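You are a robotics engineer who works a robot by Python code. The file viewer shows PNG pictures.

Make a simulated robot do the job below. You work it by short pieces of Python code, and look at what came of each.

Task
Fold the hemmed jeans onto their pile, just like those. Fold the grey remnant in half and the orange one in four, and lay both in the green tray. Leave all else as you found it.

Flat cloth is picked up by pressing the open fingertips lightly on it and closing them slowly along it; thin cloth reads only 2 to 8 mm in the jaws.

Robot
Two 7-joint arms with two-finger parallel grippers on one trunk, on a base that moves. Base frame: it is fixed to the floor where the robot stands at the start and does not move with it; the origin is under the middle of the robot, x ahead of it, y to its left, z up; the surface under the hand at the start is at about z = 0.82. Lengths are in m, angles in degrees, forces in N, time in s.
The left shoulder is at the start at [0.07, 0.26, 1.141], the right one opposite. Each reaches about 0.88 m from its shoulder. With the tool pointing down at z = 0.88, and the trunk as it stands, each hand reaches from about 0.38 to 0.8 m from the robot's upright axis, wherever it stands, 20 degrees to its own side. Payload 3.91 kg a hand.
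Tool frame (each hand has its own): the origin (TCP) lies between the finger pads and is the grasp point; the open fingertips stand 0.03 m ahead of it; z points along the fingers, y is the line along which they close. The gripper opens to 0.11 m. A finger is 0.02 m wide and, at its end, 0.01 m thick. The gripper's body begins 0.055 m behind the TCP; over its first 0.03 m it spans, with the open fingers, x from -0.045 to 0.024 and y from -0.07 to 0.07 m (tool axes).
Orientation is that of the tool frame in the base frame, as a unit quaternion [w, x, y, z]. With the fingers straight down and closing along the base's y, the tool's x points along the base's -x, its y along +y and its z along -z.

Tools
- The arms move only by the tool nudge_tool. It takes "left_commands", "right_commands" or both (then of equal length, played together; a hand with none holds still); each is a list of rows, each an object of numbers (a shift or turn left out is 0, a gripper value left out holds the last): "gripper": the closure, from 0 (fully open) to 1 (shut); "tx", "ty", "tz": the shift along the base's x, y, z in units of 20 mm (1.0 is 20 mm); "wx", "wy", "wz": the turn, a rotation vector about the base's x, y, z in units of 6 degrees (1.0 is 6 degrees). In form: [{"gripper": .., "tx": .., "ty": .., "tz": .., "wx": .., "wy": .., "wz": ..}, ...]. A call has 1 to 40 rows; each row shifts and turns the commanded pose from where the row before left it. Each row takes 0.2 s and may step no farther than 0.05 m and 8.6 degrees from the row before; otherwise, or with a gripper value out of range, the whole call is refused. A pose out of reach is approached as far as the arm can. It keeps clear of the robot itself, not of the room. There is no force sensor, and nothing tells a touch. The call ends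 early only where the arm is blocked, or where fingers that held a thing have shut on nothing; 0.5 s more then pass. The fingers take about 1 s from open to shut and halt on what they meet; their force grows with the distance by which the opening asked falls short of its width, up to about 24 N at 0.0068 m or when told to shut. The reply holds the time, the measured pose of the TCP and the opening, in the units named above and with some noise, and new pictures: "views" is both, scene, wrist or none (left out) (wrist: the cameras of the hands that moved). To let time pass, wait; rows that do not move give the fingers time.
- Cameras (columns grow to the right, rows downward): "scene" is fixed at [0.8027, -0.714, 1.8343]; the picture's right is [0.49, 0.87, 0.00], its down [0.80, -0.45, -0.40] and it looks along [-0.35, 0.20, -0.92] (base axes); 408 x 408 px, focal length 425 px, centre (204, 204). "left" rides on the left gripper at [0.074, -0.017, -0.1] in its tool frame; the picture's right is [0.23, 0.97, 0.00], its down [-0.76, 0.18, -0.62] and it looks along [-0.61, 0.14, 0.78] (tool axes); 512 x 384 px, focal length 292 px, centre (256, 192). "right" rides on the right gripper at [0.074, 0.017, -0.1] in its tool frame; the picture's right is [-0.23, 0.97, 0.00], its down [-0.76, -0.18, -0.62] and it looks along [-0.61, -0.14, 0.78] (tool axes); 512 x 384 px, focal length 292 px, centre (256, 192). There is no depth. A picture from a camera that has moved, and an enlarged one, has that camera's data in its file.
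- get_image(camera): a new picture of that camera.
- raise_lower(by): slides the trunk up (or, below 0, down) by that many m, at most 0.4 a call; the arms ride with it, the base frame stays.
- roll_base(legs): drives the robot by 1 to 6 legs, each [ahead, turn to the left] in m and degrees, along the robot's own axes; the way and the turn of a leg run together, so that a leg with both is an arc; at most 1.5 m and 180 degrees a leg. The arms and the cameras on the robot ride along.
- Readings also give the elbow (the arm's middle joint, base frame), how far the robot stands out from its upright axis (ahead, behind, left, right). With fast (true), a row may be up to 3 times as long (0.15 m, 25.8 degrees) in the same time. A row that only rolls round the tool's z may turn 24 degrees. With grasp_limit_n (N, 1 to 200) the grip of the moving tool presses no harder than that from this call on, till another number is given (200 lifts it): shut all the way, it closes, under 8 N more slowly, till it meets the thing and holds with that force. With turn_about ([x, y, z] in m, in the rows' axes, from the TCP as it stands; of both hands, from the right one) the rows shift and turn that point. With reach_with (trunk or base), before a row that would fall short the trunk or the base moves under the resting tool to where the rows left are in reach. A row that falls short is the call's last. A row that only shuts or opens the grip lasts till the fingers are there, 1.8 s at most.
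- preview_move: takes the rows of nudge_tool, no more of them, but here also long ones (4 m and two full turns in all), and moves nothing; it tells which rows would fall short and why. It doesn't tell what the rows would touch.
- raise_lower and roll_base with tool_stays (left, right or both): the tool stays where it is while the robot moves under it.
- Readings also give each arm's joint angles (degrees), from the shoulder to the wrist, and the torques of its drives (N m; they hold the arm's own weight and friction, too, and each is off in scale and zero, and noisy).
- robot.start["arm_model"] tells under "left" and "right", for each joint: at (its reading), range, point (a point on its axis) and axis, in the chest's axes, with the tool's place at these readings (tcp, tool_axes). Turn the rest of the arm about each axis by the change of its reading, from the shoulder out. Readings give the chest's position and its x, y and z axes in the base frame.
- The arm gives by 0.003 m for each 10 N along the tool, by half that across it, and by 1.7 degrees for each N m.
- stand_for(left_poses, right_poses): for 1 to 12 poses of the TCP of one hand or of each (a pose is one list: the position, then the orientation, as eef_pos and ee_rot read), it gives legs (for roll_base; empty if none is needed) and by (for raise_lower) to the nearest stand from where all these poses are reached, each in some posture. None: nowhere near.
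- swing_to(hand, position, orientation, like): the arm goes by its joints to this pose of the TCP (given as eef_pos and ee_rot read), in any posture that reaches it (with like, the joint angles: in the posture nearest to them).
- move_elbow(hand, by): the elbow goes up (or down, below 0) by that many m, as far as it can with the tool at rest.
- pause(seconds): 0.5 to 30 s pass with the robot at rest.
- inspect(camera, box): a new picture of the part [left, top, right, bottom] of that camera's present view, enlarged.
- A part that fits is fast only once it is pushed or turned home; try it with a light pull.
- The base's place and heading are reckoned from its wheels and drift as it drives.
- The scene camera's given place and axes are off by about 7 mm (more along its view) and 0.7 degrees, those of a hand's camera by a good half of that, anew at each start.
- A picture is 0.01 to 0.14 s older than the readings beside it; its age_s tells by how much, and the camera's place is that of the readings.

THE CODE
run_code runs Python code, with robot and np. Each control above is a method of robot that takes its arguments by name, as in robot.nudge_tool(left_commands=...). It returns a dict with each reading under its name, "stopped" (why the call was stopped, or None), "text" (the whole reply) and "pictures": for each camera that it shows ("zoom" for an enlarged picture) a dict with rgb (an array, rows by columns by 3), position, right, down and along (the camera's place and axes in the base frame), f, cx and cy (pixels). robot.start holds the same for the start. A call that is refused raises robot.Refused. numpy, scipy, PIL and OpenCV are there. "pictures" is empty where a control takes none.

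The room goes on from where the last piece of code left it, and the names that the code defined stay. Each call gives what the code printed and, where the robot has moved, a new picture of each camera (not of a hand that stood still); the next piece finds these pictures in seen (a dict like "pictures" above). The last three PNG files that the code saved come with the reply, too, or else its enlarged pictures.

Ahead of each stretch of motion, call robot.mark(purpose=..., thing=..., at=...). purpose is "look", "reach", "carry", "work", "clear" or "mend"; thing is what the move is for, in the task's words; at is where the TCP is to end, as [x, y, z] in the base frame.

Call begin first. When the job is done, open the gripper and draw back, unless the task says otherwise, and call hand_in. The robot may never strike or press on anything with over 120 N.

Request:
begin()

```text
The code runs in /workdir/runs/start0.
clock: 0.0
left_eef_pos: [0.3161, -0.0258, 1.0648]
left_ee_rot: [0.0, -0.002, 1.0, -0.001]
left_width: 0.11
left_joint angles: [124.8, -2.7, -84.1, 119.7, -74.2, 31.5, -141.0]
left_joint torques: [14.41, 3.6, 7.8, -3.0, 0.08, 0.13, 0.05]
left_elbow: [0.377, 0.212, 1.359]
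right_eef_pos: [0.3889, -0.4352, 1.053]
right_ee_rot: [0.002, 0.0, 1.0, 0.001]
right_width: 0.11
right_joint angles: [-16.1, 131.8, 19.0, 124.0, -63.3, 30.9, 144.7]
right_joint torques: [10.22, 12.78, 5.53, -3.88, 0.07, 0.04, 0.13]
right_elbow: [0.17, -0.536, 1.382]
trunk travel left (down, up): [-0.651, 0.289]
robot x, y, heading: [-0.0028, -0.0005, -0.3]
stands out: [0.46, 0.28, 0.32, 0.62]
chest position: [0.0002, -0.0003, 1.1409]
chest axes: [[1.0, 0.0, -0.0001], [0.0, 1.0, 0.0002], [0.0001, -0.0002, 1.0]]
at 0 s; pictures: scene, right, left
```

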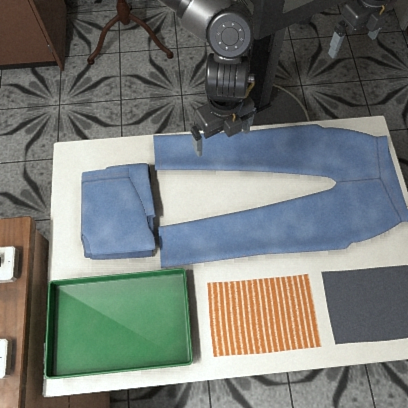

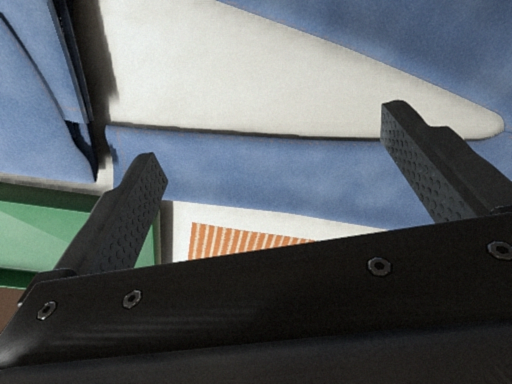

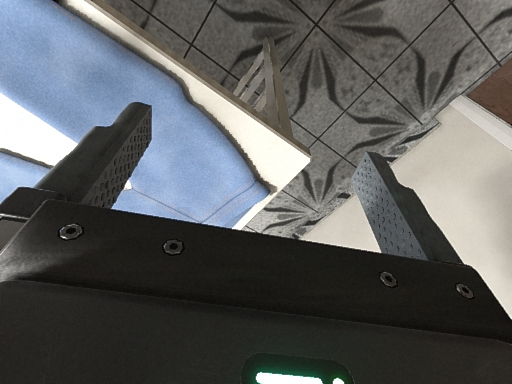

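```python
from PIL import Image
import cv2
print(robot.start.keys())
for k,v in robot.start['pictures'].items():
    print(k,{a:(b if a!='rgb' else b.shape) for a,b in v.items()})
print(robot.start['arm_model'])
r=robot.inspect(camera='scene',box=[60,140,190,270])
Image.fromarray(r['pictures']['zoom']['rgb']).save('z1.png')
print({a:(b if a!='rgb' else b.shape) for a,b in r['pictures']['zoom'].items()})
r=robot.inspect(camera='scene',box=[0,0,408,408])
Image.fromarray(r['pictures']['zoom']['rgb']).save('z2.png')
r=robot.inspect(camera='scene',box=[250,110,408,268])
Image.fromarray(r['pictures']['zoom']['rgb']).save('z3.png')
```

```text
dict_keys(['stopped', 'text', 'clock', 'left_eef_pos', 'left_ee_rot', 'left_width', 'left_joint angles', 'left_joint torques', 'left_elbow', 'right_eef_pos', 'right_ee_rot', 'right_width', 'right_joint angles', 'right_joint torques', 'right_elbow', 'trunk travel left (down, up)', 'robot x, y, heading', 'stands out', 'chest position', 'chest axes', 'pictures', 'arm_model'])
scene {'position': array([ 0.8027, -0.714 ,  1.8343]), 'right': array([0.4934, 0.8698, 0.    ]), 'down': array([ 0.7969, -0.452 , -0.4009]), 'along': array([-0.3487,  0.1978, -0.9161]), 'f': 425.0, 'cx': 204.0, 'cy': 204.0, 'age_s': 0.125, 'rgb': (408, 408, 3)}
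right {'position': array([ 0.3147, -0.4179,  1.1526]), 'right': array([0.2277, 0.9738, 0.0033]), 'down': array([ 0.7593, -0.1797,  0.6255]), 'along': array([ 0.6096, -0.1398, -0.7803]), 'f': 291.8, 'cx': 256.0, 'cy': 192.0, 'age_s': 0.109, 'rgb': (384, 512, 3)}
left {'position': array([ 0.2425, -0.0431,  1.165 ]), 'right': array([-0.2302,  0.9731, -0.0011]), 'down': array([0.7602, 0.1805, 0.6242]), 'along': array([ 0.6076,  0.143 , -0.7813]), 'f': 291.8, 'cx': 256.0, 'cy': 192.0, 'age_s': 0.123, 'rgb': (384, 512, 3)}
{'left': {'at': [124.8, -2.68, -84.07, 119.69, -74.16, 31.51, -141.04], 'range': [[-66.0, 170.0], [-23.0, 147.0], [-147.0, 147.0], [2.0, 144.0], [-84.0, 84.0], [-115.0, 115.0], [-172.0, 172.0]], 'point': [[0.0698, 0.188, 0.0], [0.0698, 0.2604, 0.0], [0.163, 0.2551, 0.0648], [0.3772, 0.212, 0.2176], [0.2839, 0.0005, 0.1801], [0.3156, -0.025, 0.1141], [0.3157, -0.0251, 0.0591]], 'axis': [[0.0, -1.0, 0.0002], [-0.5708, 0.0002, 0.8211], [-0.8202, 0.0466, -0.5702], [0.5638, -0.1034, -0.8194], [-0.6644, 0.5326, -0.5243], [0.6259, 0.7799, -0.0009], [-0.001, 0.002, 1.0]], 'slides': [False, False, False, False, False, False, False], 'tcp': [0.3158, -0.0254, -0.0759], 'tool_axes': [[-1.0, -0.0037, -0.001], [-0.0037, 1.0, -0.002], [0.001, -0.002, -1.0]]}, 'right': {'at': [-16.09, 131.8, 19.0, 124.03, -63.33, 30.88, 144.71], 'range': [[-66.0, 170.0], [-23.0, 147.0], [-147.0, 147.0], [2.0, 144.0], [-84.0, 84.0], [-115.0, 115.0], [-172.0, 172.0]], 'point': [[0.0698, -0.1875, 0.0001], [0.0698, -0.2599, 0.0001], [0.0908, -0.3445, 0.0729], [0.17, -0.5352, 0.2416], [0.3553, -0.4121, 0.1689], [0.388, -0.435, 0.1024], [0.3882, -0.4349, 0.0474]], 'axis': [[0.0, -1.0, 0.0002], [-0.9609, 0.0001, 0.277], [0.1846, -0.7454, 0.6406], [-0.1176, 0.6304, 0.7673], [0.699, -0.4963, 0.5148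], [0.5776, 0.8163, 0.0028], [0.0031, 0.0012, -1.0]], 'slides': [False, False, False, False, False, False, False], 'tcp': [0.3886, -0.4348, -0.0876], 'tool_axes': [[-1.0, -0.0001, -0.0031], [-0.0001, 1.0, 0.0012], [0.0031, 0.0012, -1.0]]}}
{'position': array([ 0.8027, -0.714 ,  1.8343]), 'right': array([0.4934, 0.8698, 0.    ]), 'down': array([ 0.7969, -0.452 , -0.4009]), 'along': array([-0.3487,  0.1978, -0.9161]), 'f': 1333.8, 'cx': 451.9, 'cy': 200.9, 'age_s': 0.125, 'rgb': (408, 408, 3)}
at 0 s; pictures: z1.png, z2.png, z3.png
```

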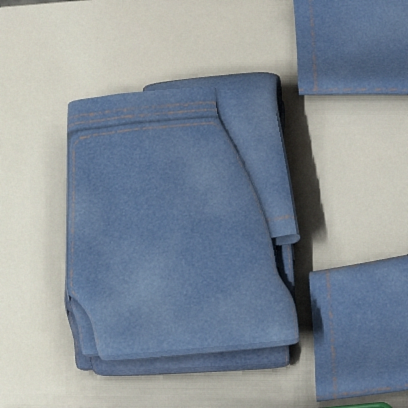

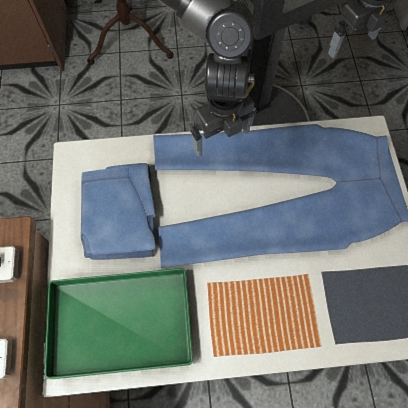

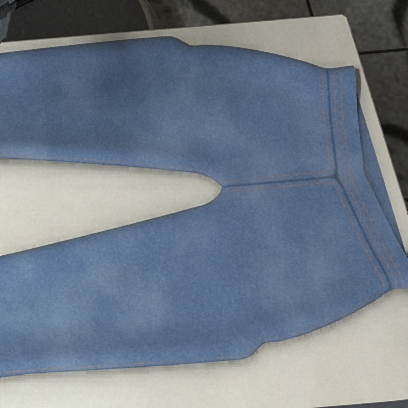

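```python
def ray(p,u,v):
    d=np.array(p['along'])+np.array(p['right'])*(u-p['cx'])/p['f']+np.array(p['down'])*(v-p['cy'])/p['f']
    return np.array(p['position']),d
def px2w(p,u,v,z=0.82):
    o,d=ray(p,u,v); return o+d*(z-o[2])/d[2]
def w2px(p,P):
    P=np.asarray(P,float)-np.array(p['position'])
    a=P@np.array(p['along'])
    return np.stack([p['cx']+p['f']*(P@np.array(p['right']))/a, p['cy']+p['f']*(P@np.array(p['down']))/a],-1)
def scene_hi(n=3,box=(0,0,408,408)):
    out=[]
    w=(box[2]-box[0])/n; h=(box[3]-box[1])/n
    for i in range(n):
        for j in range(n):
            b=[int(box[0]+i*w),int(box[1]+j*h),int(np.ceil(box[0]+(i+1)*w)),int(np.ceil(box[1]+(j+1)*h))]
            b=[max(0,b[0]-2),max(0,b[1]-2),min(408,b[2]+2),min(408,b[3]+2)]
            out.append(robot.inspect(camera='scene',box=b)['pictures']['zoom'])
    return out
def ortho(pics,xr,yr,z=0.82,res=0.0015,grid=0.1,O=np.zeros(2),A=np.array([1.,0]),B=np.array([0,1.])):
    # rows: A coordinate (increasing downward), cols: B coordinate (increasing right)
    xs=np.arange(xr[0],xr[1],res); ys=np.arange(yr[0],yr[1],res)
    X,Y=np.meshgrid(xs,ys,indexing='ij')
    P=np.stack([O[0]+X*A[0]+Y*B[0],O[1]+X*A[1]+Y*B[1],np.full_like(X,z)],-1)
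    img=np.zeros(X.shape+(3,),np.uint8)
    for p in pics:
        uv=w2px(p,P).astype(np.float32)
        H,W=p['rgb'].shape[:2]
        front=((P-np.array(p['position']))@np.array(p['along']))>0
        m=(uv[...,0]>=0.5)&(uv[...,0]<=W-1)&(uv[...,1]>=0.5)&(uv[...,1]<=H-1)&front
        t=cv2.remap(np.ascontiguousarray(p['rgb']),uv[...,0]-0.5,uv[...,1]-0.5,cv2.INTER_LINEAR)
        img[m]=t[m]
    if grid:
        for x in np.arange(np.ceil(xr[0]/grid)*grid,xr[1],grid):
            r=int(round((x-xr[0])/res)); 
            if r<img.shape[0]: img[r,::4]=(255,255,0)
            cv2.putText(img,'%.2f'%x,(2,r-2),0,0.4,(255,0,0),1)
        for y in np.arange(np.ceil(yr[0]/grid)*grid,yr[1],grid):
            c=int(round((y-yr[0])/res)); 
            if c<img.shape[1]: img[::4,c]=(255,255,0)
            cv2.putText(img,'%.2f'%y,(c+2,12),0,0.4,(255,0,0),1)
    return img
S0=scene_hi(4)
Image.fromarray(ortho(S0,(-0.1,1.1),(-1.1,0.4),res=0.0013)).save('o.png')
sp=robot.start['pictures']['scene']
for n,(u,v) in dict(tTL=(54,142),tTR=(384,116),tBL=(44,396),tBR=(408,362)).items(): print(n,px2w(sp,u,v))
```

```text
tTL [ 0.04684417 -0.76515097  0.82      ]
tTR [0.43167953 0.08928798 0.82      ]
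tBL [ 0.64144247 -1.02262377  0.82      ]
tBR [ 0.97829007 -0.28808222  0.82      ]
at 0 s; pictures: o.png
```

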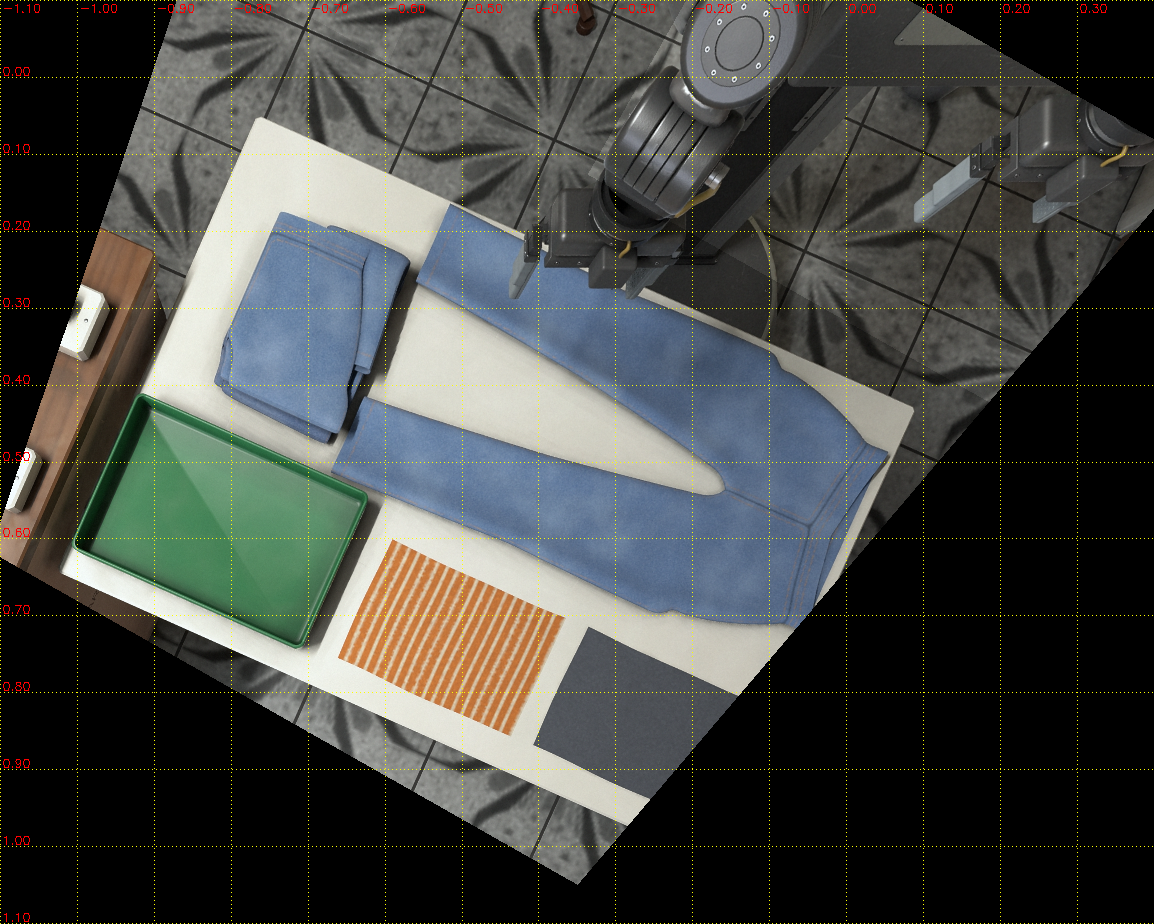

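```python
th=np.radians(-24.3)
A=np.array([np.cos(th),np.sin(th)]);B=np.array([-np.sin(th),np.cos(th)])
def T2W(a,b,z=0.82): return np.array([*(a*A+b*B),z])
def W2T(P): P=np.asarray(P); return np.array([P[:2]@A,P[:2]@B,P[2]])
def orthoT(pics,ar,br,z=0.82,res=0.001,grid=0.05): return ortho(pics,ar,br,z,res,grid,A=A,B=B)
Image.fromarray(orthoT(S0,(0.3,1.08),(-0.75,0.35))).save('o.png')
def zoom(box,name,cam='scene',sc=2):
    p=robot.inspect(camera=cam,box=box)['pictures']['zoom']
    im=Image.fromarray(p['rgb']); im.resize((im.width*sc,im.height*sc),Image.LANCZOS).save(name); return p
pa=zoom([105,155,173,223],'z1.png')
pb=zoom([105,200,173,268],'z2.png')
```

```text
at 0 s; pictures: o.png, z1.png, z2.png
```

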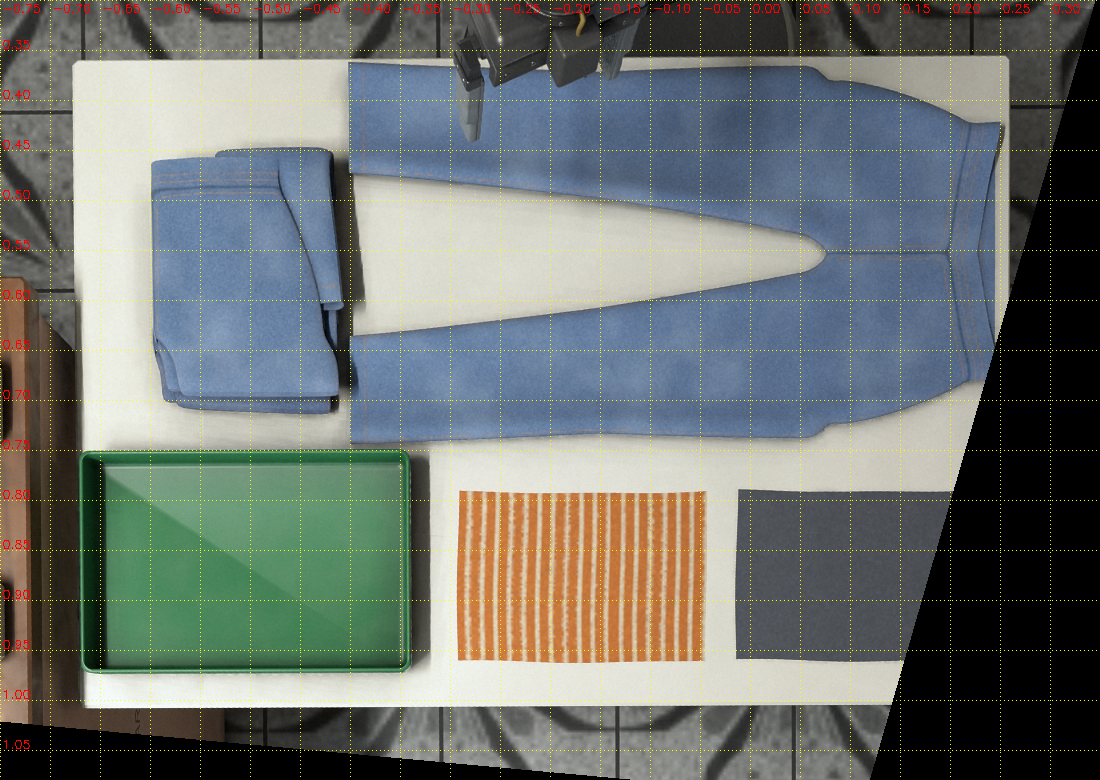

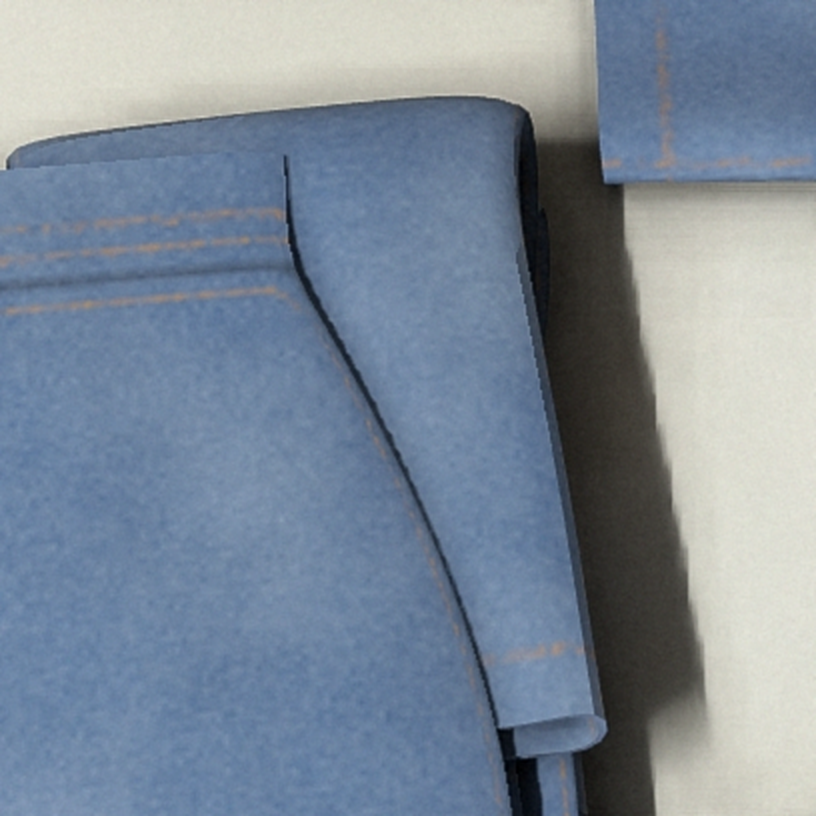

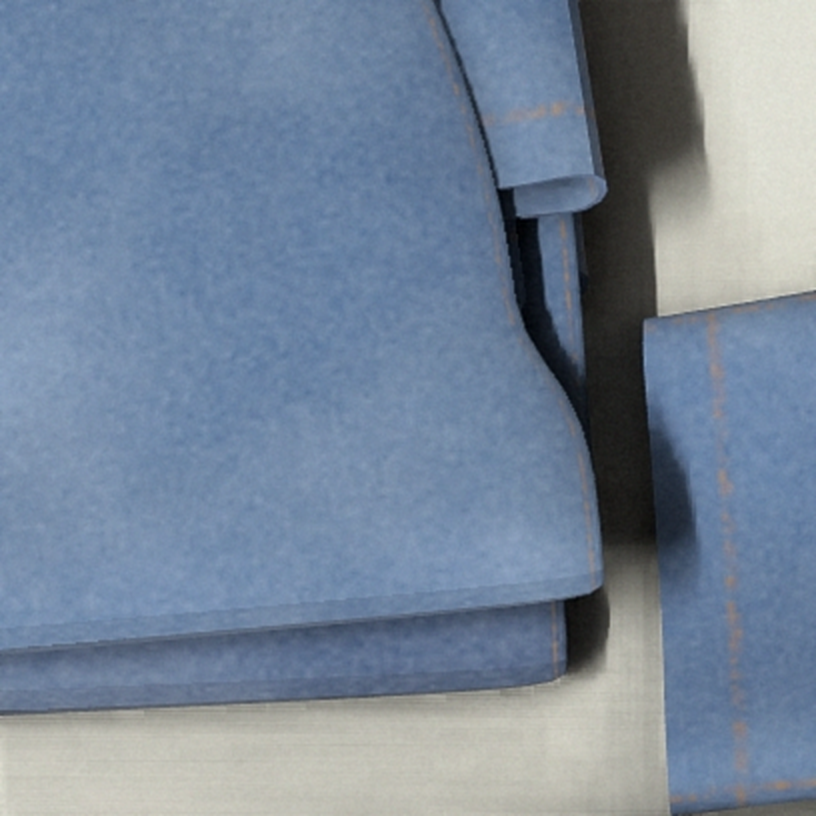

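```python
pa=zoom([70,155,138,223],'z1.png')
pb=zoom([70,200,138,268],'z2.png')
pc=zoom([0,0,260,195],'z3.png','right')
```

```text
at 0 s; pictures: z1.png, z2.png, z3.png
```

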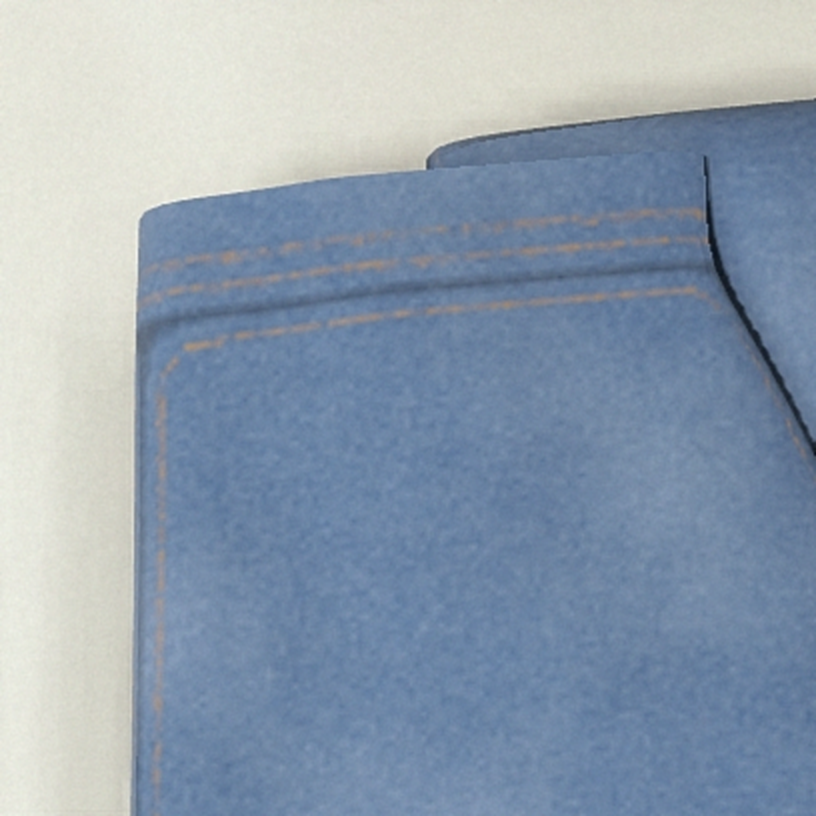

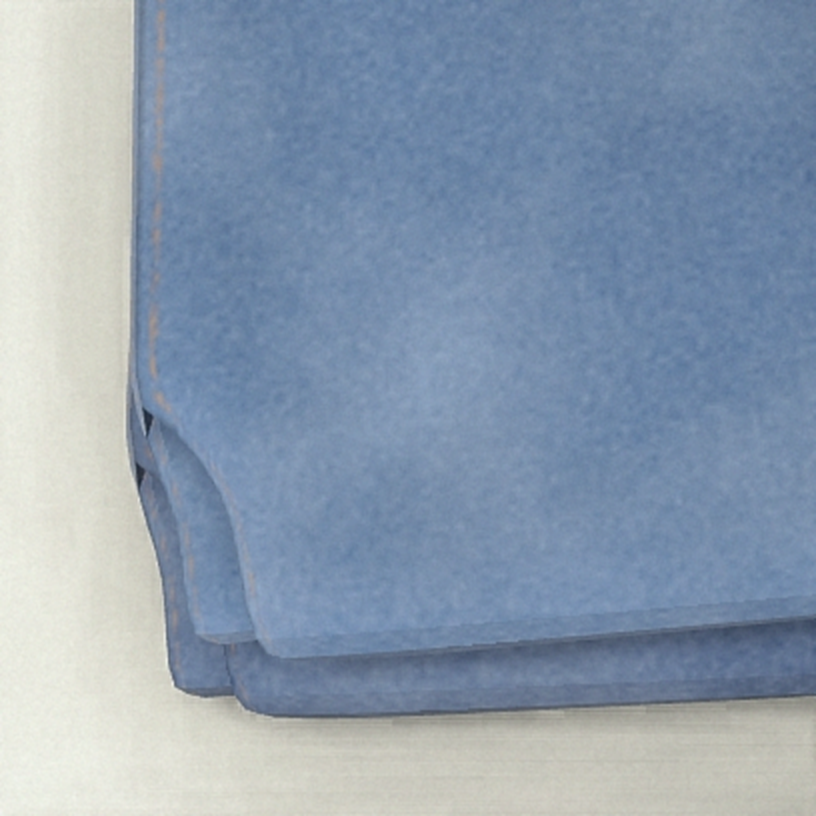

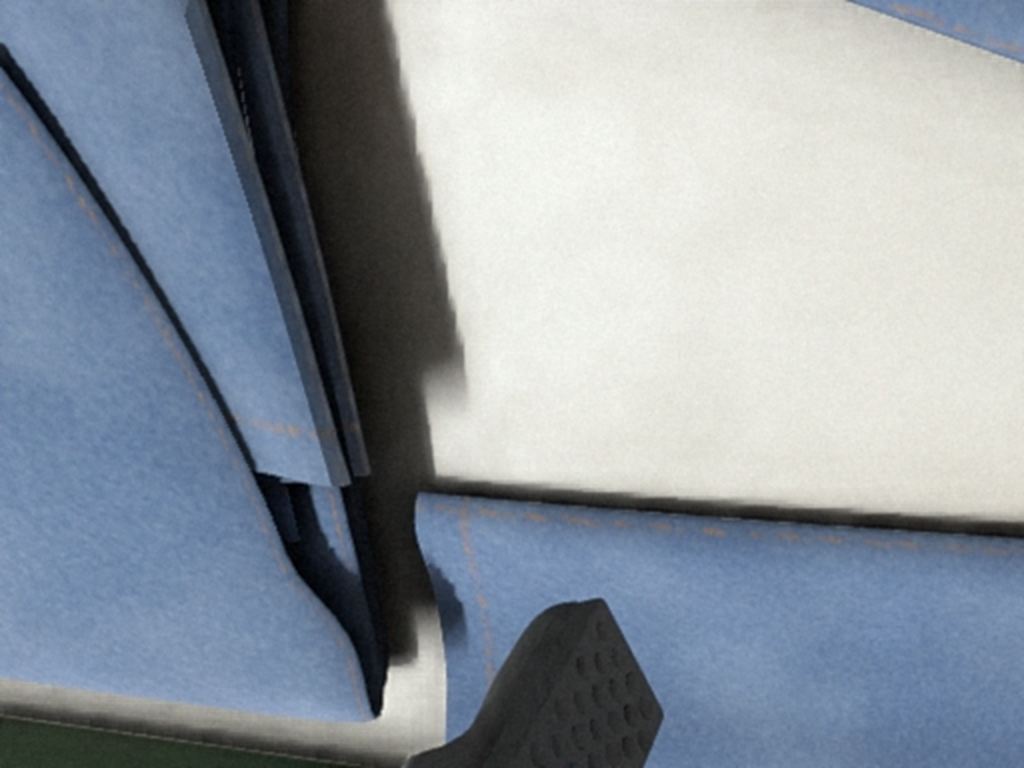

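```python
P0=robot.start['pictures']
i1=orthoT([P0['right']],(0.3,0.9),(-0.65,0.35))
i2=orthoT([P0['left']],(0.2,0.8),(-0.35,0.65))
Image.fromarray(i1).save('o1.png');Image.fromarray(i2).save('o2.png')
Image.fromarray(orthoT([sp],(-0.5,1.0),(-1.3,0.9),z=0.0,res=0.002,grid=0.2)).save('o3.png')
def tri(obs):
    M=np.zeros((3,3));v=np.zeros(3)
    for p,u,w in obs:
        o,d=ray(p,u,w);d=d/np.linalg.norm(d);Q=np.eye(3)-np.outer(d,d);M+=Q;v+=Q@o
    X=np.linalg.solve(M,v)
    return X,[np.round(w2px(p,X)-[u,w],1) for p,u,w in obs]
p_r=robot.inspect(camera='scene',box=[105,200,173,268])['pictures']['zoom']
for n,a,b in [('hem of pile',(603,185),(343,483)),('top corner',(600,590),(378,715)),('flat hem inner',(644,320),(417,492)),('hip kink',(520,315),(292,572))]:
    X,e=tri([(p_r,a[0]/2,a[1]/2),(pc,b[0]/2,b[1]/2)]);print(n,W2T(X).round(4),e)
X,e=tri([(sp,384.5,116.5),(P0['left'],311,156)]);print('table corner',W2T(X).round(4),e)
X,e=tri([(sp,336,182.5),(P0['left'],130,188),(P0['right'],505,125)]);print('crotch',W2T(X).round(4),e)
```

```text
hem of pile [ 0.6247 -0.4012  0.8671] [array([5.9, 2.3]), array([-5.4, -2. ])]
top corner [ 0.7089 -0.4062  0.8611] [array([6.3, 1.9]), array([-4.6, -1.3])]
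flat hem inner [ 0.6424 -0.3967  0.8347] [array([6.1, 2. ]), array([-4.8, -1.8])]
hip kink [ 0.6532 -0.4183  0.8706] [array([7.5, 3. ]), array([-6.6, -2.2])]
table corner [0.361  0.2538 0.8217] [array([-1.6,  0.5]), array([2.3, 2.4])]
crotch [0.5563 0.0737 0.829 ] [array([ 0.3, -0.5]), array([ 0.3, -0.8]), array([-1.3,  1.3])]
at 0 s; pictures: o1.png, o2.png, o3.png
```

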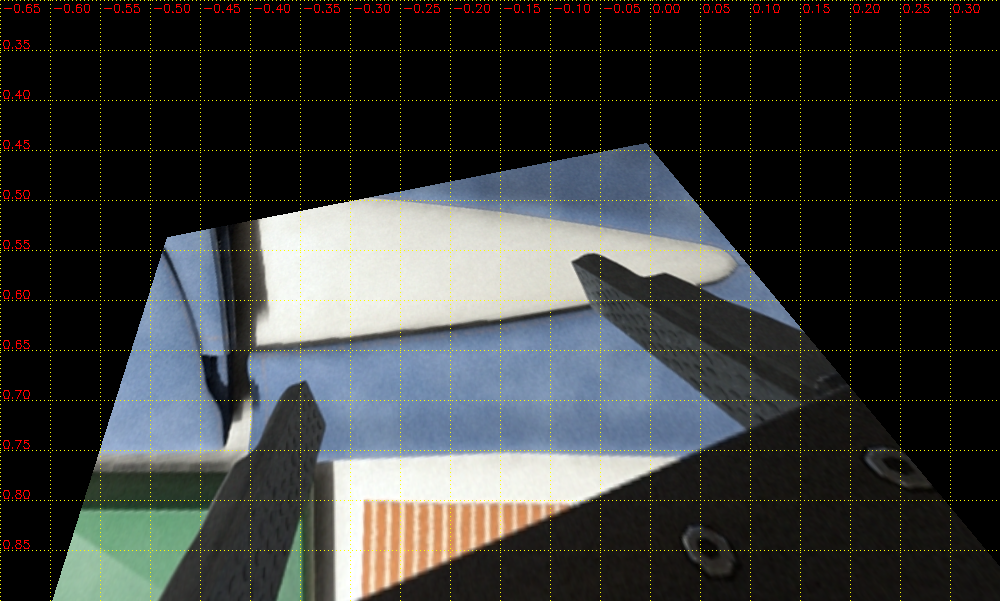

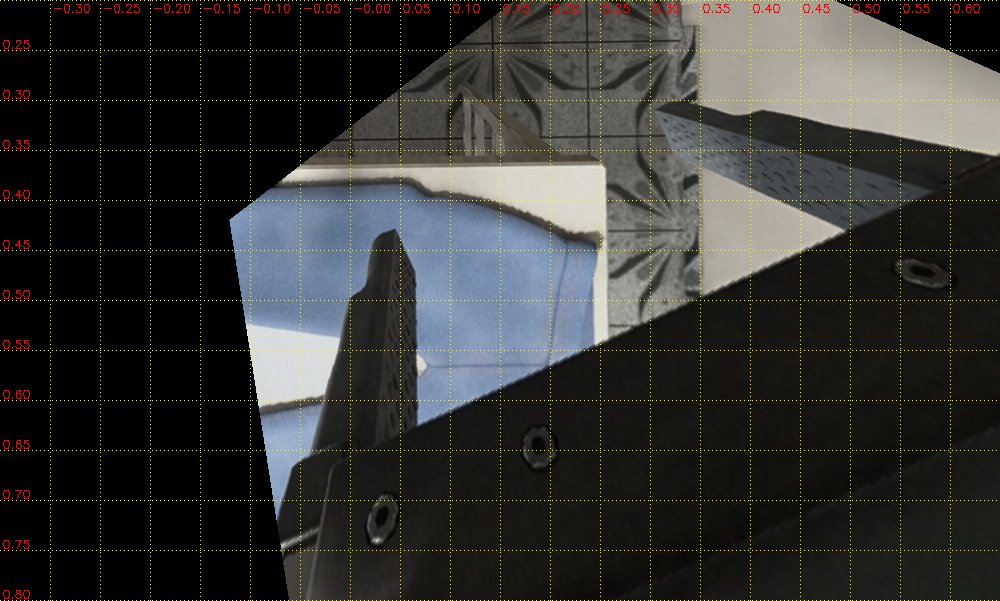

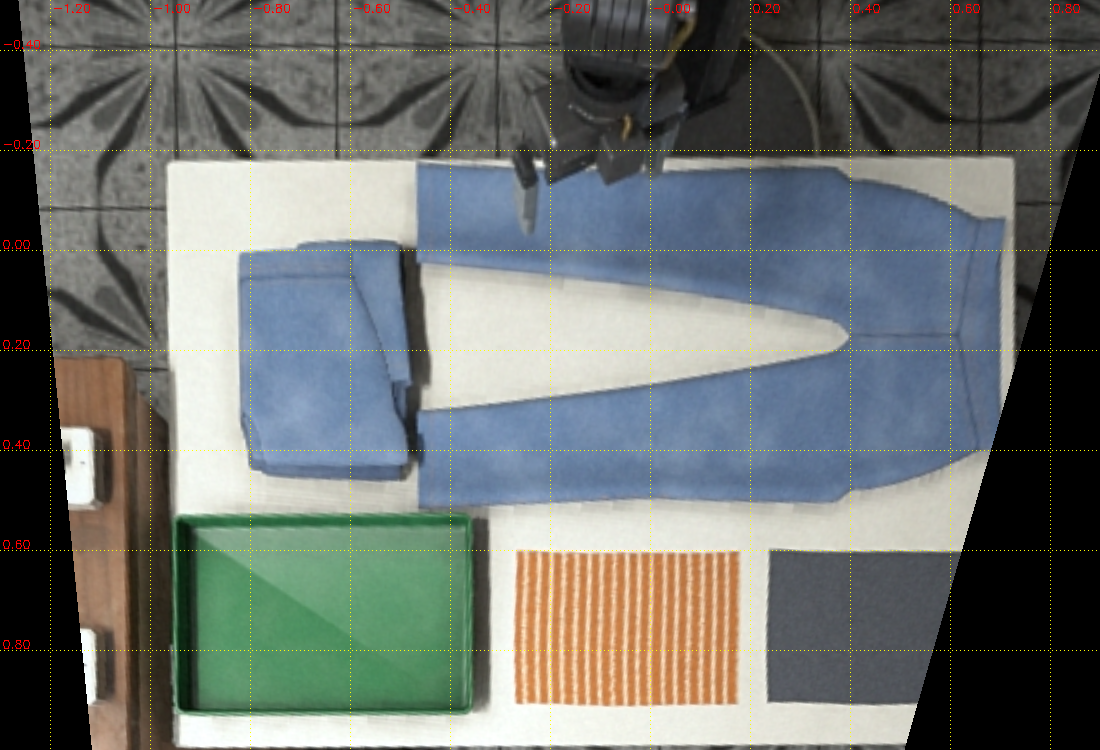

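```python
p=zoom([140,20,340,260],'z1.png','left')
p=zoom([0,0,200,150],'z2.png','left')
p=zoom([340,110,408,178],'z3.png')
from scipy.spatial.transform import Rotation as R
RT=R.from_euler('z',th)   # table frame -> base frame
Rdown=R.from_quat([0,1,0,0])  # xyzw: 180 about y
def q_wxyz(r): q=r.as_quat(); return [float(q[3]),float(q[0]),float(q[1]),float(q[2])]
def r_of(q): return R.from_quat([q[1],q[2],q[3],q[0]])
def ori(yaw=0,la=0,lb=0):
    # yaw about z from (closing along b); then lean: la>0 fingers point toward +a, lb>0 fingers point toward +b
    return RT*R.from_euler('x',lb,degrees=True)*R.from_euler('y',-la,degrees=True)*R.from_euler('z',yaw,degrees=True)*Rdown
print(ori(0,30,0).apply([0,0,1]),ori(0,0,30).apply([0,0,1]))
def pose(a,b,z,r): return [*map(float,T2W(a,b,z)),*q_wxyz(r)]
for yl,yr in [(0,0),(90,-90),(-90,90),(90,90),(-90,-90)]:
    r=robot.stand_for(left_poses=[pose(0.69,0.17,0.85,ori(yl)),pose(0.42,0.17,0.86,ori(yl))],right_poses=[pose(0.72,-0.36,0.85,ori(yr)),pose(0.39,-0.36,0.86,ori(yr))])
    print(yl,yr,r['text'])
```

```text
[ 0.45570164 -0.20575718 -0.8660254 ] [ 0.20575718  0.45570164 -0.8660254 ]
0 0 legs: [[0.0, -53.1], [0.375, 0.0], [0.0, 53.1]]
by: 0.2
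90 -90 legs: [[0.0, -45.0], [0.3182, 0.0], [0.0, 45.0]]
by: 0.2
-90 90 legs: [[0.0, -45.0], [0.3182, 0.0], [0.0, 45.0]]
by: 0.2
90 90 legs: [[0.0, -45.0], [0.3182, 0.0], [0.0, 45.0]]
by: 0.2
-90 -90 legs: [[0.0, -45.0], [0.3182, 0.0], [0.0, 45.0]]
by: 0.2
at 0 s; pictures: scene, z1.png, z2.png, z3.png
```

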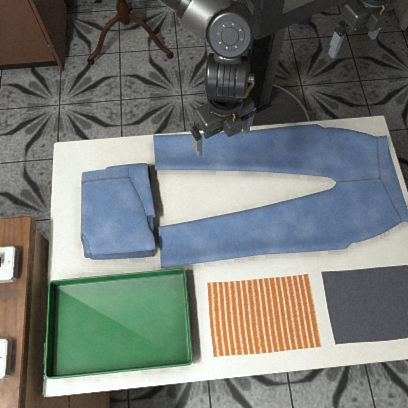

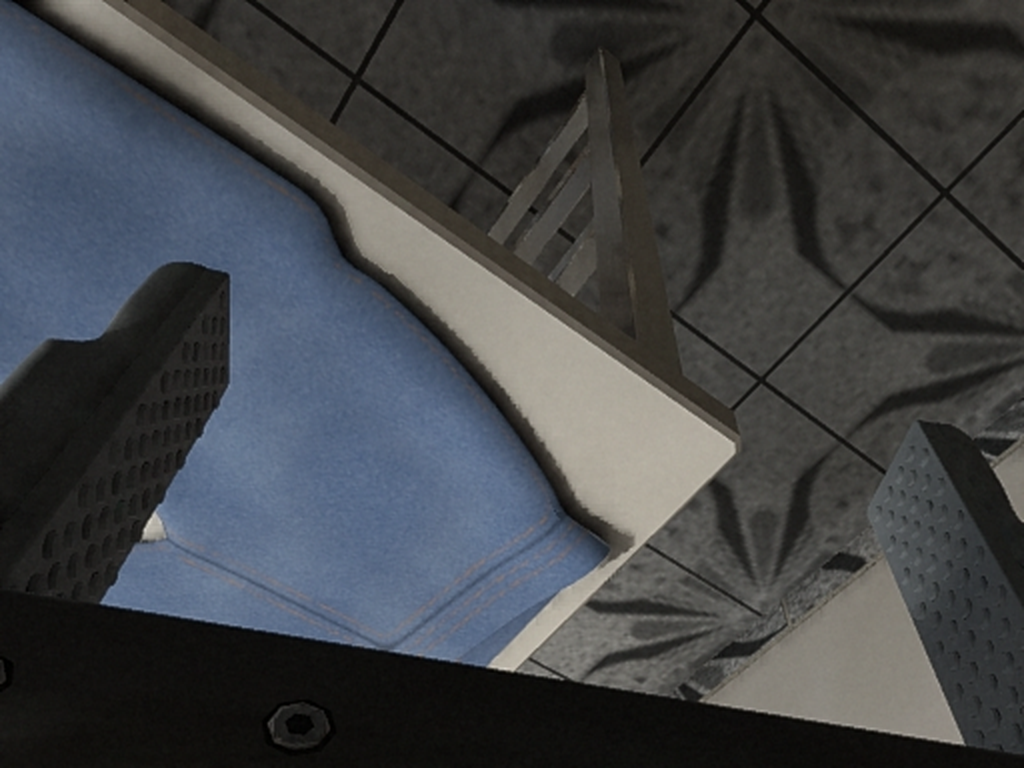

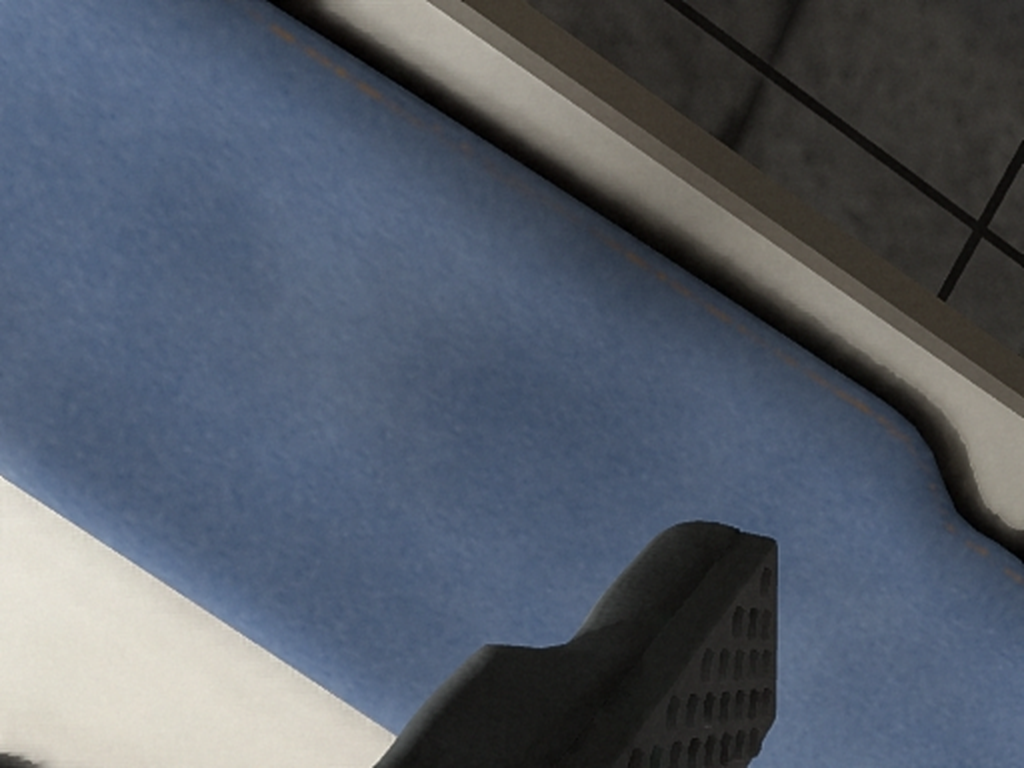

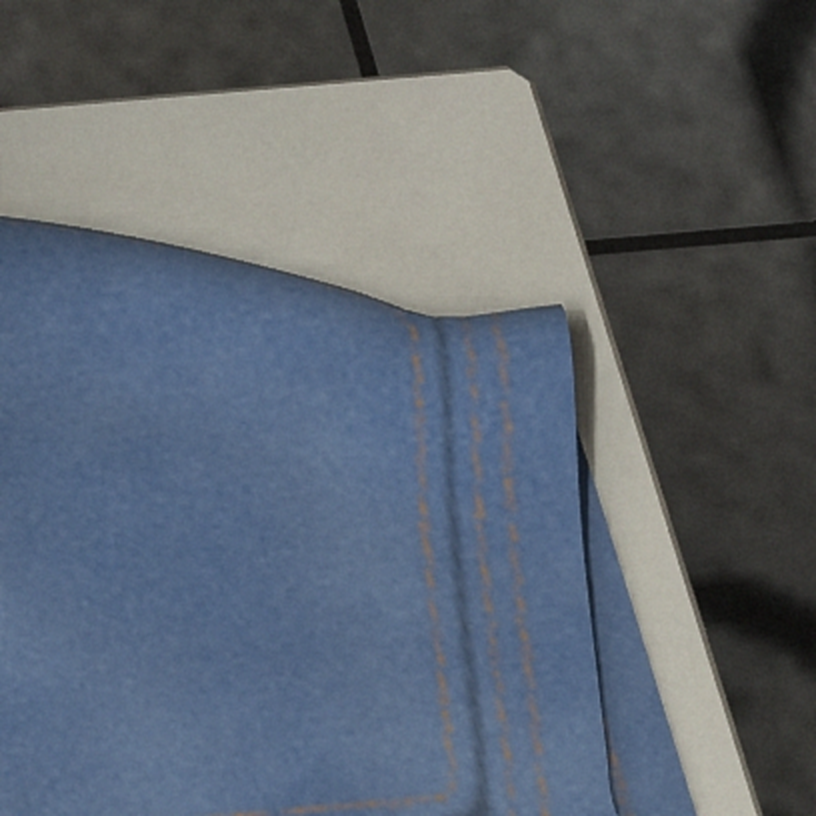

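```python
Image.fromarray(orthoT([sp],(-1.4,0.4),(-1.4,0.9),z=0.0,res=0.0022,grid=0.2)).save('o3.png')
p=zoom([160,0,330,170],'z1.png')
AM=robot.start['arm_model']
def fk(side,q,full=False):
    m=AM[side]; Rc=np.eye(3); tc=np.zeros(3); pts=[];axs=[]
    for i in range(7):
        p=np.array(m['point'][i]); ax=np.array(m['axis'][i]); ax=ax/np.linalg.norm(ax)
        pts.append(Rc@p+tc); axs.append(Rc@ax)
        Ri=R.from_rotvec(ax*np.radians(q[i]-m['at'][i])).as_matrix()
        tc=Rc@(p-Ri@p)+tc; Rc=Rc@Ri
    P=Rc@np.array(m['tcp'])+tc; Rt=Rc@np.array(m['tool_axes']).T
    return (P,Rt,np.array(pts),np.array(axs)) if full else (P,Rt)
for s in ('left','right'):
    P,Rt,pts,axs=fk(s,AM[s]['at'],True)
    print(s,np.linalg.norm(pts[3]-pts[1]),np.linalg.norm(pts[5]-pts[3]),np.linalg.norm(P-pts[5]))
    for j4 in (2,20,40,90,144):
        q=list(AM[s]['at']);q[3]=j4;P,Rt,pts,axs=fk(s,q,True);print(j4,np.linalg.norm(pts[5]-pts[1]).round(3),end='; ')
    print(); print(fk(s,[0,0,0,2,0,0,0],True)[2].round(3))
r=robot.preview_move(right_commands=[dict(tx=10,tz=-10)]);print(r['text'],r.keys())
r=robot.preview_move(right_commands=[dict(tx=25,tz=-10)]);print(r['text'])
```

```text
left 0.37971973875478215 0.2658492241854393 0.1900005263150605
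2 0.637; 20 0.638; 40 0.621; 90 0.504; 144 0.29; 
[[ 0.07   0.188  0.   ]
 [ 0.07   0.26  -0.   ]
 [ 0.07   0.26  -0.114]
 [ 0.101  0.26  -0.378]
 [ 0.078  0.26  -0.612]
 [ 0.081  0.26  -0.689]
 [ 0.083  0.26  -0.744]]
right 0.37967404441178226 0.27738183069552336 0.19000105262866307
2 0.65; 20 0.65; 40 0.632; 90 0.511; 144 0.288; 
[[ 0.07  -0.188  0.   ]
 [ 0.07  -0.26   0.   ]
 [ 0.07  -0.26  -0.113]
 [ 0.101 -0.26  -0.378]
 [ 0.078 -0.26  -0.611]
 [ 0.081 -0.26  -0.689]
 [ 0.083 -0.26  -0.744]]
every row is in reach dict_keys(['stopped', 'text', 'every row is in reach', 'pictures'])
right hand would fall short: row 1 (row 1: joint 1, 2 at its end (1 is at the shoulder); short by 0.283 m and 0.0 degrees; no clear posture reaches the last pose from here; it does with the base 0.3 m ahead and 0.0 to the left; with reach_with the robot looks for a place from which the rows are in reach)
at 0 s; pictures: scene, o3.png, z1.png
```

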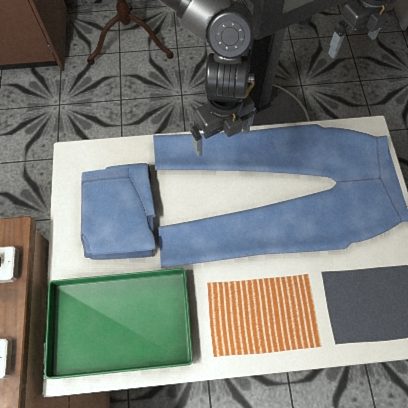

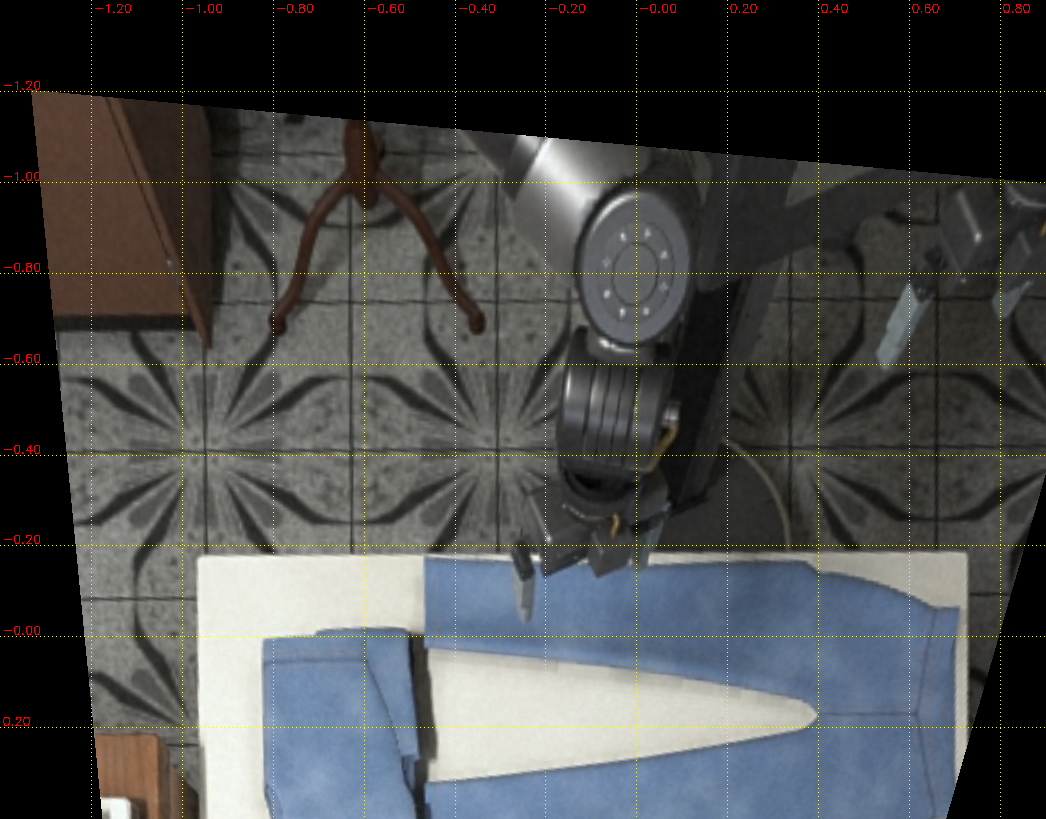

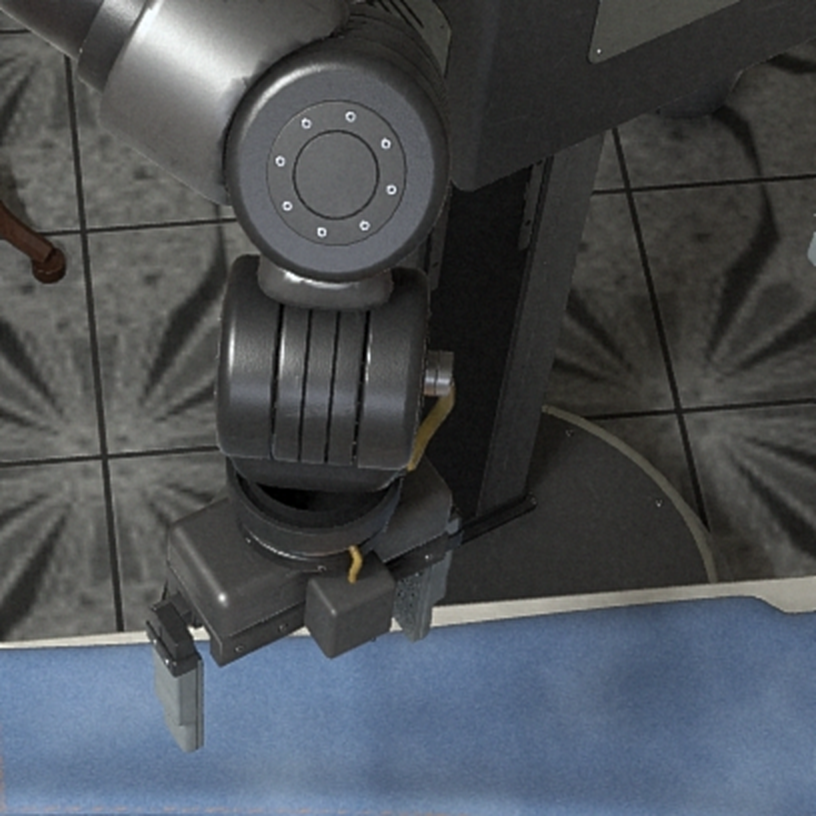

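```python
LO=np.array(AM['left']['range'])[:,0];HI=np.array(AM['left']['range'])[:,1]
_pre={s:(np.array(AM[s]['point']),np.array(AM[s]['axis'])/np.linalg.norm(AM[s]['axis'],axis=1)[:,None],np.array(AM[s]['at']),np.array(AM[s]['tcp']),R.from_matrix(np.array(AM[s]['tool_axes']).T).as_matrix()) for s in AM}
def rod(a,t):
    K=np.array([[0,-a[2],a[1]],[a[2],0,-a[0]],[-a[1],a[0],0]]);return np.eye(3)+np.sin(t)*K+(1-np.cos(t))*K@K
def fk(side,q,full=False):
    P_,A_,at,tcp,T_=_pre[side]; Rc=np.eye(3); tc=np.zeros(3); pts=np.zeros((7,3));axs=np.zeros((7,3))
    for i in range(7):
        pts[i]=Rc@P_[i]+tc; axs[i]=Rc@A_[i]
        Ri=rod(A_[i],np.radians(q[i]-at[i])); tc=Rc@(P_[i]-Ri@P_[i])+tc; Rc=Rc@Ri
    return (Rc@tcp+tc,Rc@T_,pts,axs) if full else (Rc@tcp+tc,Rc@T_)
def ik(side,P,Rm,q0,it=60,ns=0.0):
    q=np.array(q0,float)
    for k in range(it):
        p,Rt,pts,axs=fk(side,q,True)
        e=np.r_[P-p,0.3*cv2.Rodrigues(Rm@Rt.T)[0].ravel()]
        J=np.vstack([np.cross(axs,p-pts).T,0.3*axs.T])
        w=np.ones(7)
        for _ in range(2):
            Jw=J*w; Ji=Jw.T@np.linalg.inv(Jw@Jw.T+1e-4*np.eye(6)); dq=w*(Ji@e)
            bl=((q>=HI-1e-6)&(dq>0))|((q<=LO+1e-6)&(dq<0))
            if not bl.any(): break
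            w[bl]=0
        if ns and k<it-8:
            g=np.exp(-(q-LO)/15)-np.exp(-(HI-q)/15)
            nv=np.linalg.svd(J)[2][-1]; dq=dq+ns*nv*(nv@g)
        m=np.abs(dq).max()
        if m>0.3: dq*=0.3/m
        q=np.clip(q+np.degrees(dq),LO,HI)
        if not ns and np.linalg.norm(e)<2e-4: break
    p,Rt=fk(side,q); err=np.linalg.norm(np.r_[P-p,0.3*cv2.Rodrigues(Rm@Rt.T)[0].ravel()])
    return q,err
def tochest(stand,a,b,z,r):
    # stand=(a,b,heading rel. table,chest z)
    Rb=RT*R.from_euler('z',stand[2],degrees=True)
    return Rb.inv().apply(T2W(a,b,z)-T2W(stand[0],stand[1],stand[3])),(Rb.inv()*r).as_matrix()
def margin(q): return min((q-LO).min(),(HI-q).min())
def follow(side,stand,wps,q0,show=True):
    q=np.array(q0,float);res=[]
    for w in wps:
        P,Rm=tochest(stand,*w); q,e=ik(side,P,Rm,q,it=40,ns=0.3); res.append((q,e))
        if show: print(side[0],np.round(w[:3],2),q.round(0),'err %.3f marg %.0f'%(e,margin(q)),'elb',fk(side,q,True)[2][3].round(2))
    return res
np.set_printoptions(suppress=True,linewidth=170)
for cz in (1.14,1.25,1.34):
  st=(0.09,-0.2,0,cz);print(st)
  for side,b,af,an,yaw in (('left',0.17,0.69,0.42,-90),('left',0.17,0.69,0.42,90),('right',-0.37,0.73,0.39,90),('right',-0.37,0.73,0.39,-90)):
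    q0=[110,20,-80,80,-30,30,0]
    best=None
    for s in range(12):
        P,Rm=tochest(st,af,b,0.85,ori(yaw)); q,e=ik(side,P,Rm,np.random.uniform(LO,HI),it=60,ns=0.3)
        if e<0.002 and (best is None or margin(q)>margin(best)): best=q
    print(yaw)
    if best is None: print(side,'none');continue
    follow(side,st,[(af,b,0.85,ori(yaw)),(0.55,b,1.0,ori(yaw,15)),(an,b,0.87,ori(yaw,35))],best)
```

```text
(0.09, -0.2, 0, 1.14)
-90
l [0.69 0.17 0.85] [ 103.   35. -124.   77.  -66.   16.   42.] err 0.000 marg 18 elb [0.39 0.46 0.06]
l [0.55 0.17 1.  ] [ 134.   55. -125.  128.  -72.    6.   68.] err 0.000 marg 12 elb [0.25 0.56 0.15]
l [0.42 0.17 0.87] [ 118.   83. -147.  144.  -39.  -43.   37.] err 0.060 marg 0 elb [0.14 0.63 0.01]
90
l [0.69 0.17 0.85] [ 104.   34. -126.   77.  -65.   17. -137.] err 0.000 marg 19 elb [0.39 0.45 0.06]
l [0.55 0.17 1.  ] [ 134.   55. -125.  128.  -72.    6. -112.] err 0.000 marg 12 elb [0.25 0.56 0.15]
l [0.42 0.17 0.87] [ 118.   83. -147.  144.  -39.  -43. -143.] err 0.060 marg 0 elb [0.13 0.63 0.01]
90
r [ 0.73 -0.37  0.85] [ 101.    9. -124.   64.  -64.   23.   58.] err 0.000 marg 20 elb [ 0.44 -0.29  0.05]
r [ 0.55 -0.37  1.  ] [ 130.   23. -119.  129.  -61.    7.  102.] err 0.000 marg 15 elb [ 0.36 -0.38  0.22]
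r [ 0.39 -0.37  0.87] [ 117.  -23. -147.  144.  -51.  -41.  152.] err 0.094 marg 0 elb [ 0.39 -0.1   0.13]
-90
right none
(0.09, -0.2, 0, 1.25)
-90
l [0.69 0.17 0.85] [ 90.  -9. 125.  69.  57.  12. 116.] err 0.000 marg 14 elb [ 0.45  0.23 -0.02]
l [0.55 0.17 1.  ] [120. -13. 132. 127.  51. -10.  74.] err 0.000 marg 10 elb [0.41 0.2  0.17]
l [0.42 0.17 0.87] [ 94.  24. 147. 144.  84. -49.   2.] err 0.038 marg 0 elb [ 0.41  0.43 -0.  ]
90
l [0.69 0.17 0.85] [  89.   33. -122.   68.  -59.   11. -141.] err 0.000 marg 25 elb [ 0.4   0.44 -0.02]
l [0.55 0.17 1.  ] [ 113.   58. -121.  127.  -68.  -11. -114.] err 0.000 marg 16 elb [0.28 0.57 0.07]
l [0.42 0.17 0.87] [ -17.   64.  -12.  142.  -49.  -60. -163.] err 0.000 marg 2 elb [ 0.05  0.6  -0.17]
90
r [ 0.73 -0.37  0.85] [  86.    7. -121.   52.  -63.   16.   50.] err 0.000 marg 21 elb [ 0.45 -0.28 -0.04]
r [ 0.55 -0.37  1.  ] [ 113.   21. -122.  128.  -62.  -11.  103.] err 0.000 marg 16 elb [ 0.41 -0.37  0.13]
r [ 0.39 -0.37  0.87] [  90.  -19. -147.  144.  -84.  -52.  172.] err 0.059 marg 0 elb [ 0.42 -0.12 -0.02]
-90
r [ 0.73 -0.37  0.85] [  87.    6. -123.   52.  -61.   17. -129.] err 0.000 marg 23 elb [ 0.45 -0.28 -0.04]
r [ 0.55 -0.37  1.  ] [ 114.   21. -122.  128.  -62.  -11.  -77.] err 0.000 marg 16 elb [ 0.41 -0.37  0.13]
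r [ 0.39 -0.37  0.87] [  91.  -23. -147.  144.  -84.  -48.   -3.] err 0.058 marg 0 elb [ 0.41 -0.1  -0.02]
(0.09, -0.2, 0, 1.34)
-90
l [0.69 0.17 0.85] [  75.   28. -113.   52.  -58.    7.   28.] err 0.000 marg 26 elb [ 0.4   0.41 -0.1 ]
l [0.55 0.17 1.  ] [  94.   58. -115.  121.  -62.  -22.   59.] err 0.000 marg 22 elb [0.29 0.57 0.  ]
l [0.42 0.17 0.87] [ 25.  70. -97. 127.  28. -54. -21.] err 0.000 marg 17 elb [ 0.13  0.61 -0.14]
90
l [0.69 0.17 0.85] [  78.   27. -122.   54.  -52.   11. -146.] err 0.000 marg 25 elb [ 0.41  0.41 -0.09]
l [0.55 0.17 1.  ] [  94.   58. -115.  121.  -62.  -22. -121.] err 0.000 marg 22 elb [0.29 0.57 0.  ]
l [0.42 0.17 0.87] [  82.   57. -147.  128.   30.  -57. -172.] err 0.169 marg 0 elb [ 0.29  0.57 -0.06]
90
r [ 0.73 -0.37  0.85] [ 46.  -1.  -8.  39. -46. -83. -38.] err 0.000 marg 22 elb [ 0.36 -0.25 -0.24]
r [ 0.55 -0.37  1.  ] [  12.    7.  -24.  123.   10. -115.  -75.] err 0.029 marg 0 elb [ 0.18 -0.29 -0.36]
r [ 0.39 -0.37  0.87] [ 30.  36. -89. 131. -47. -96.  45.] err 0.000 marg 13 elb [ 0.23 -0.46 -0.28]
-90
r [ 0.73 -0.37  0.85] [ 42.  -4.  -5.  47. -25. -89. 121.] err 0.000 marg 19 elb [ 0.34 -0.23 -0.26]
r [ 0.55 -0.37  1.  ] [  12.    6.  -23.  123.    9. -115.  105.] err 0.029 marg 0 elb [ 0.17 -0.29 -0.36]
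r [ 0.39 -0.37  0.87] [-17.  -1.   1. 137. -84. -89. 172.] err 0.041 marg 0 elb [-0.01 -0.25 -0.37]
at 0 s; pictures: none, as the robot has not moved
```

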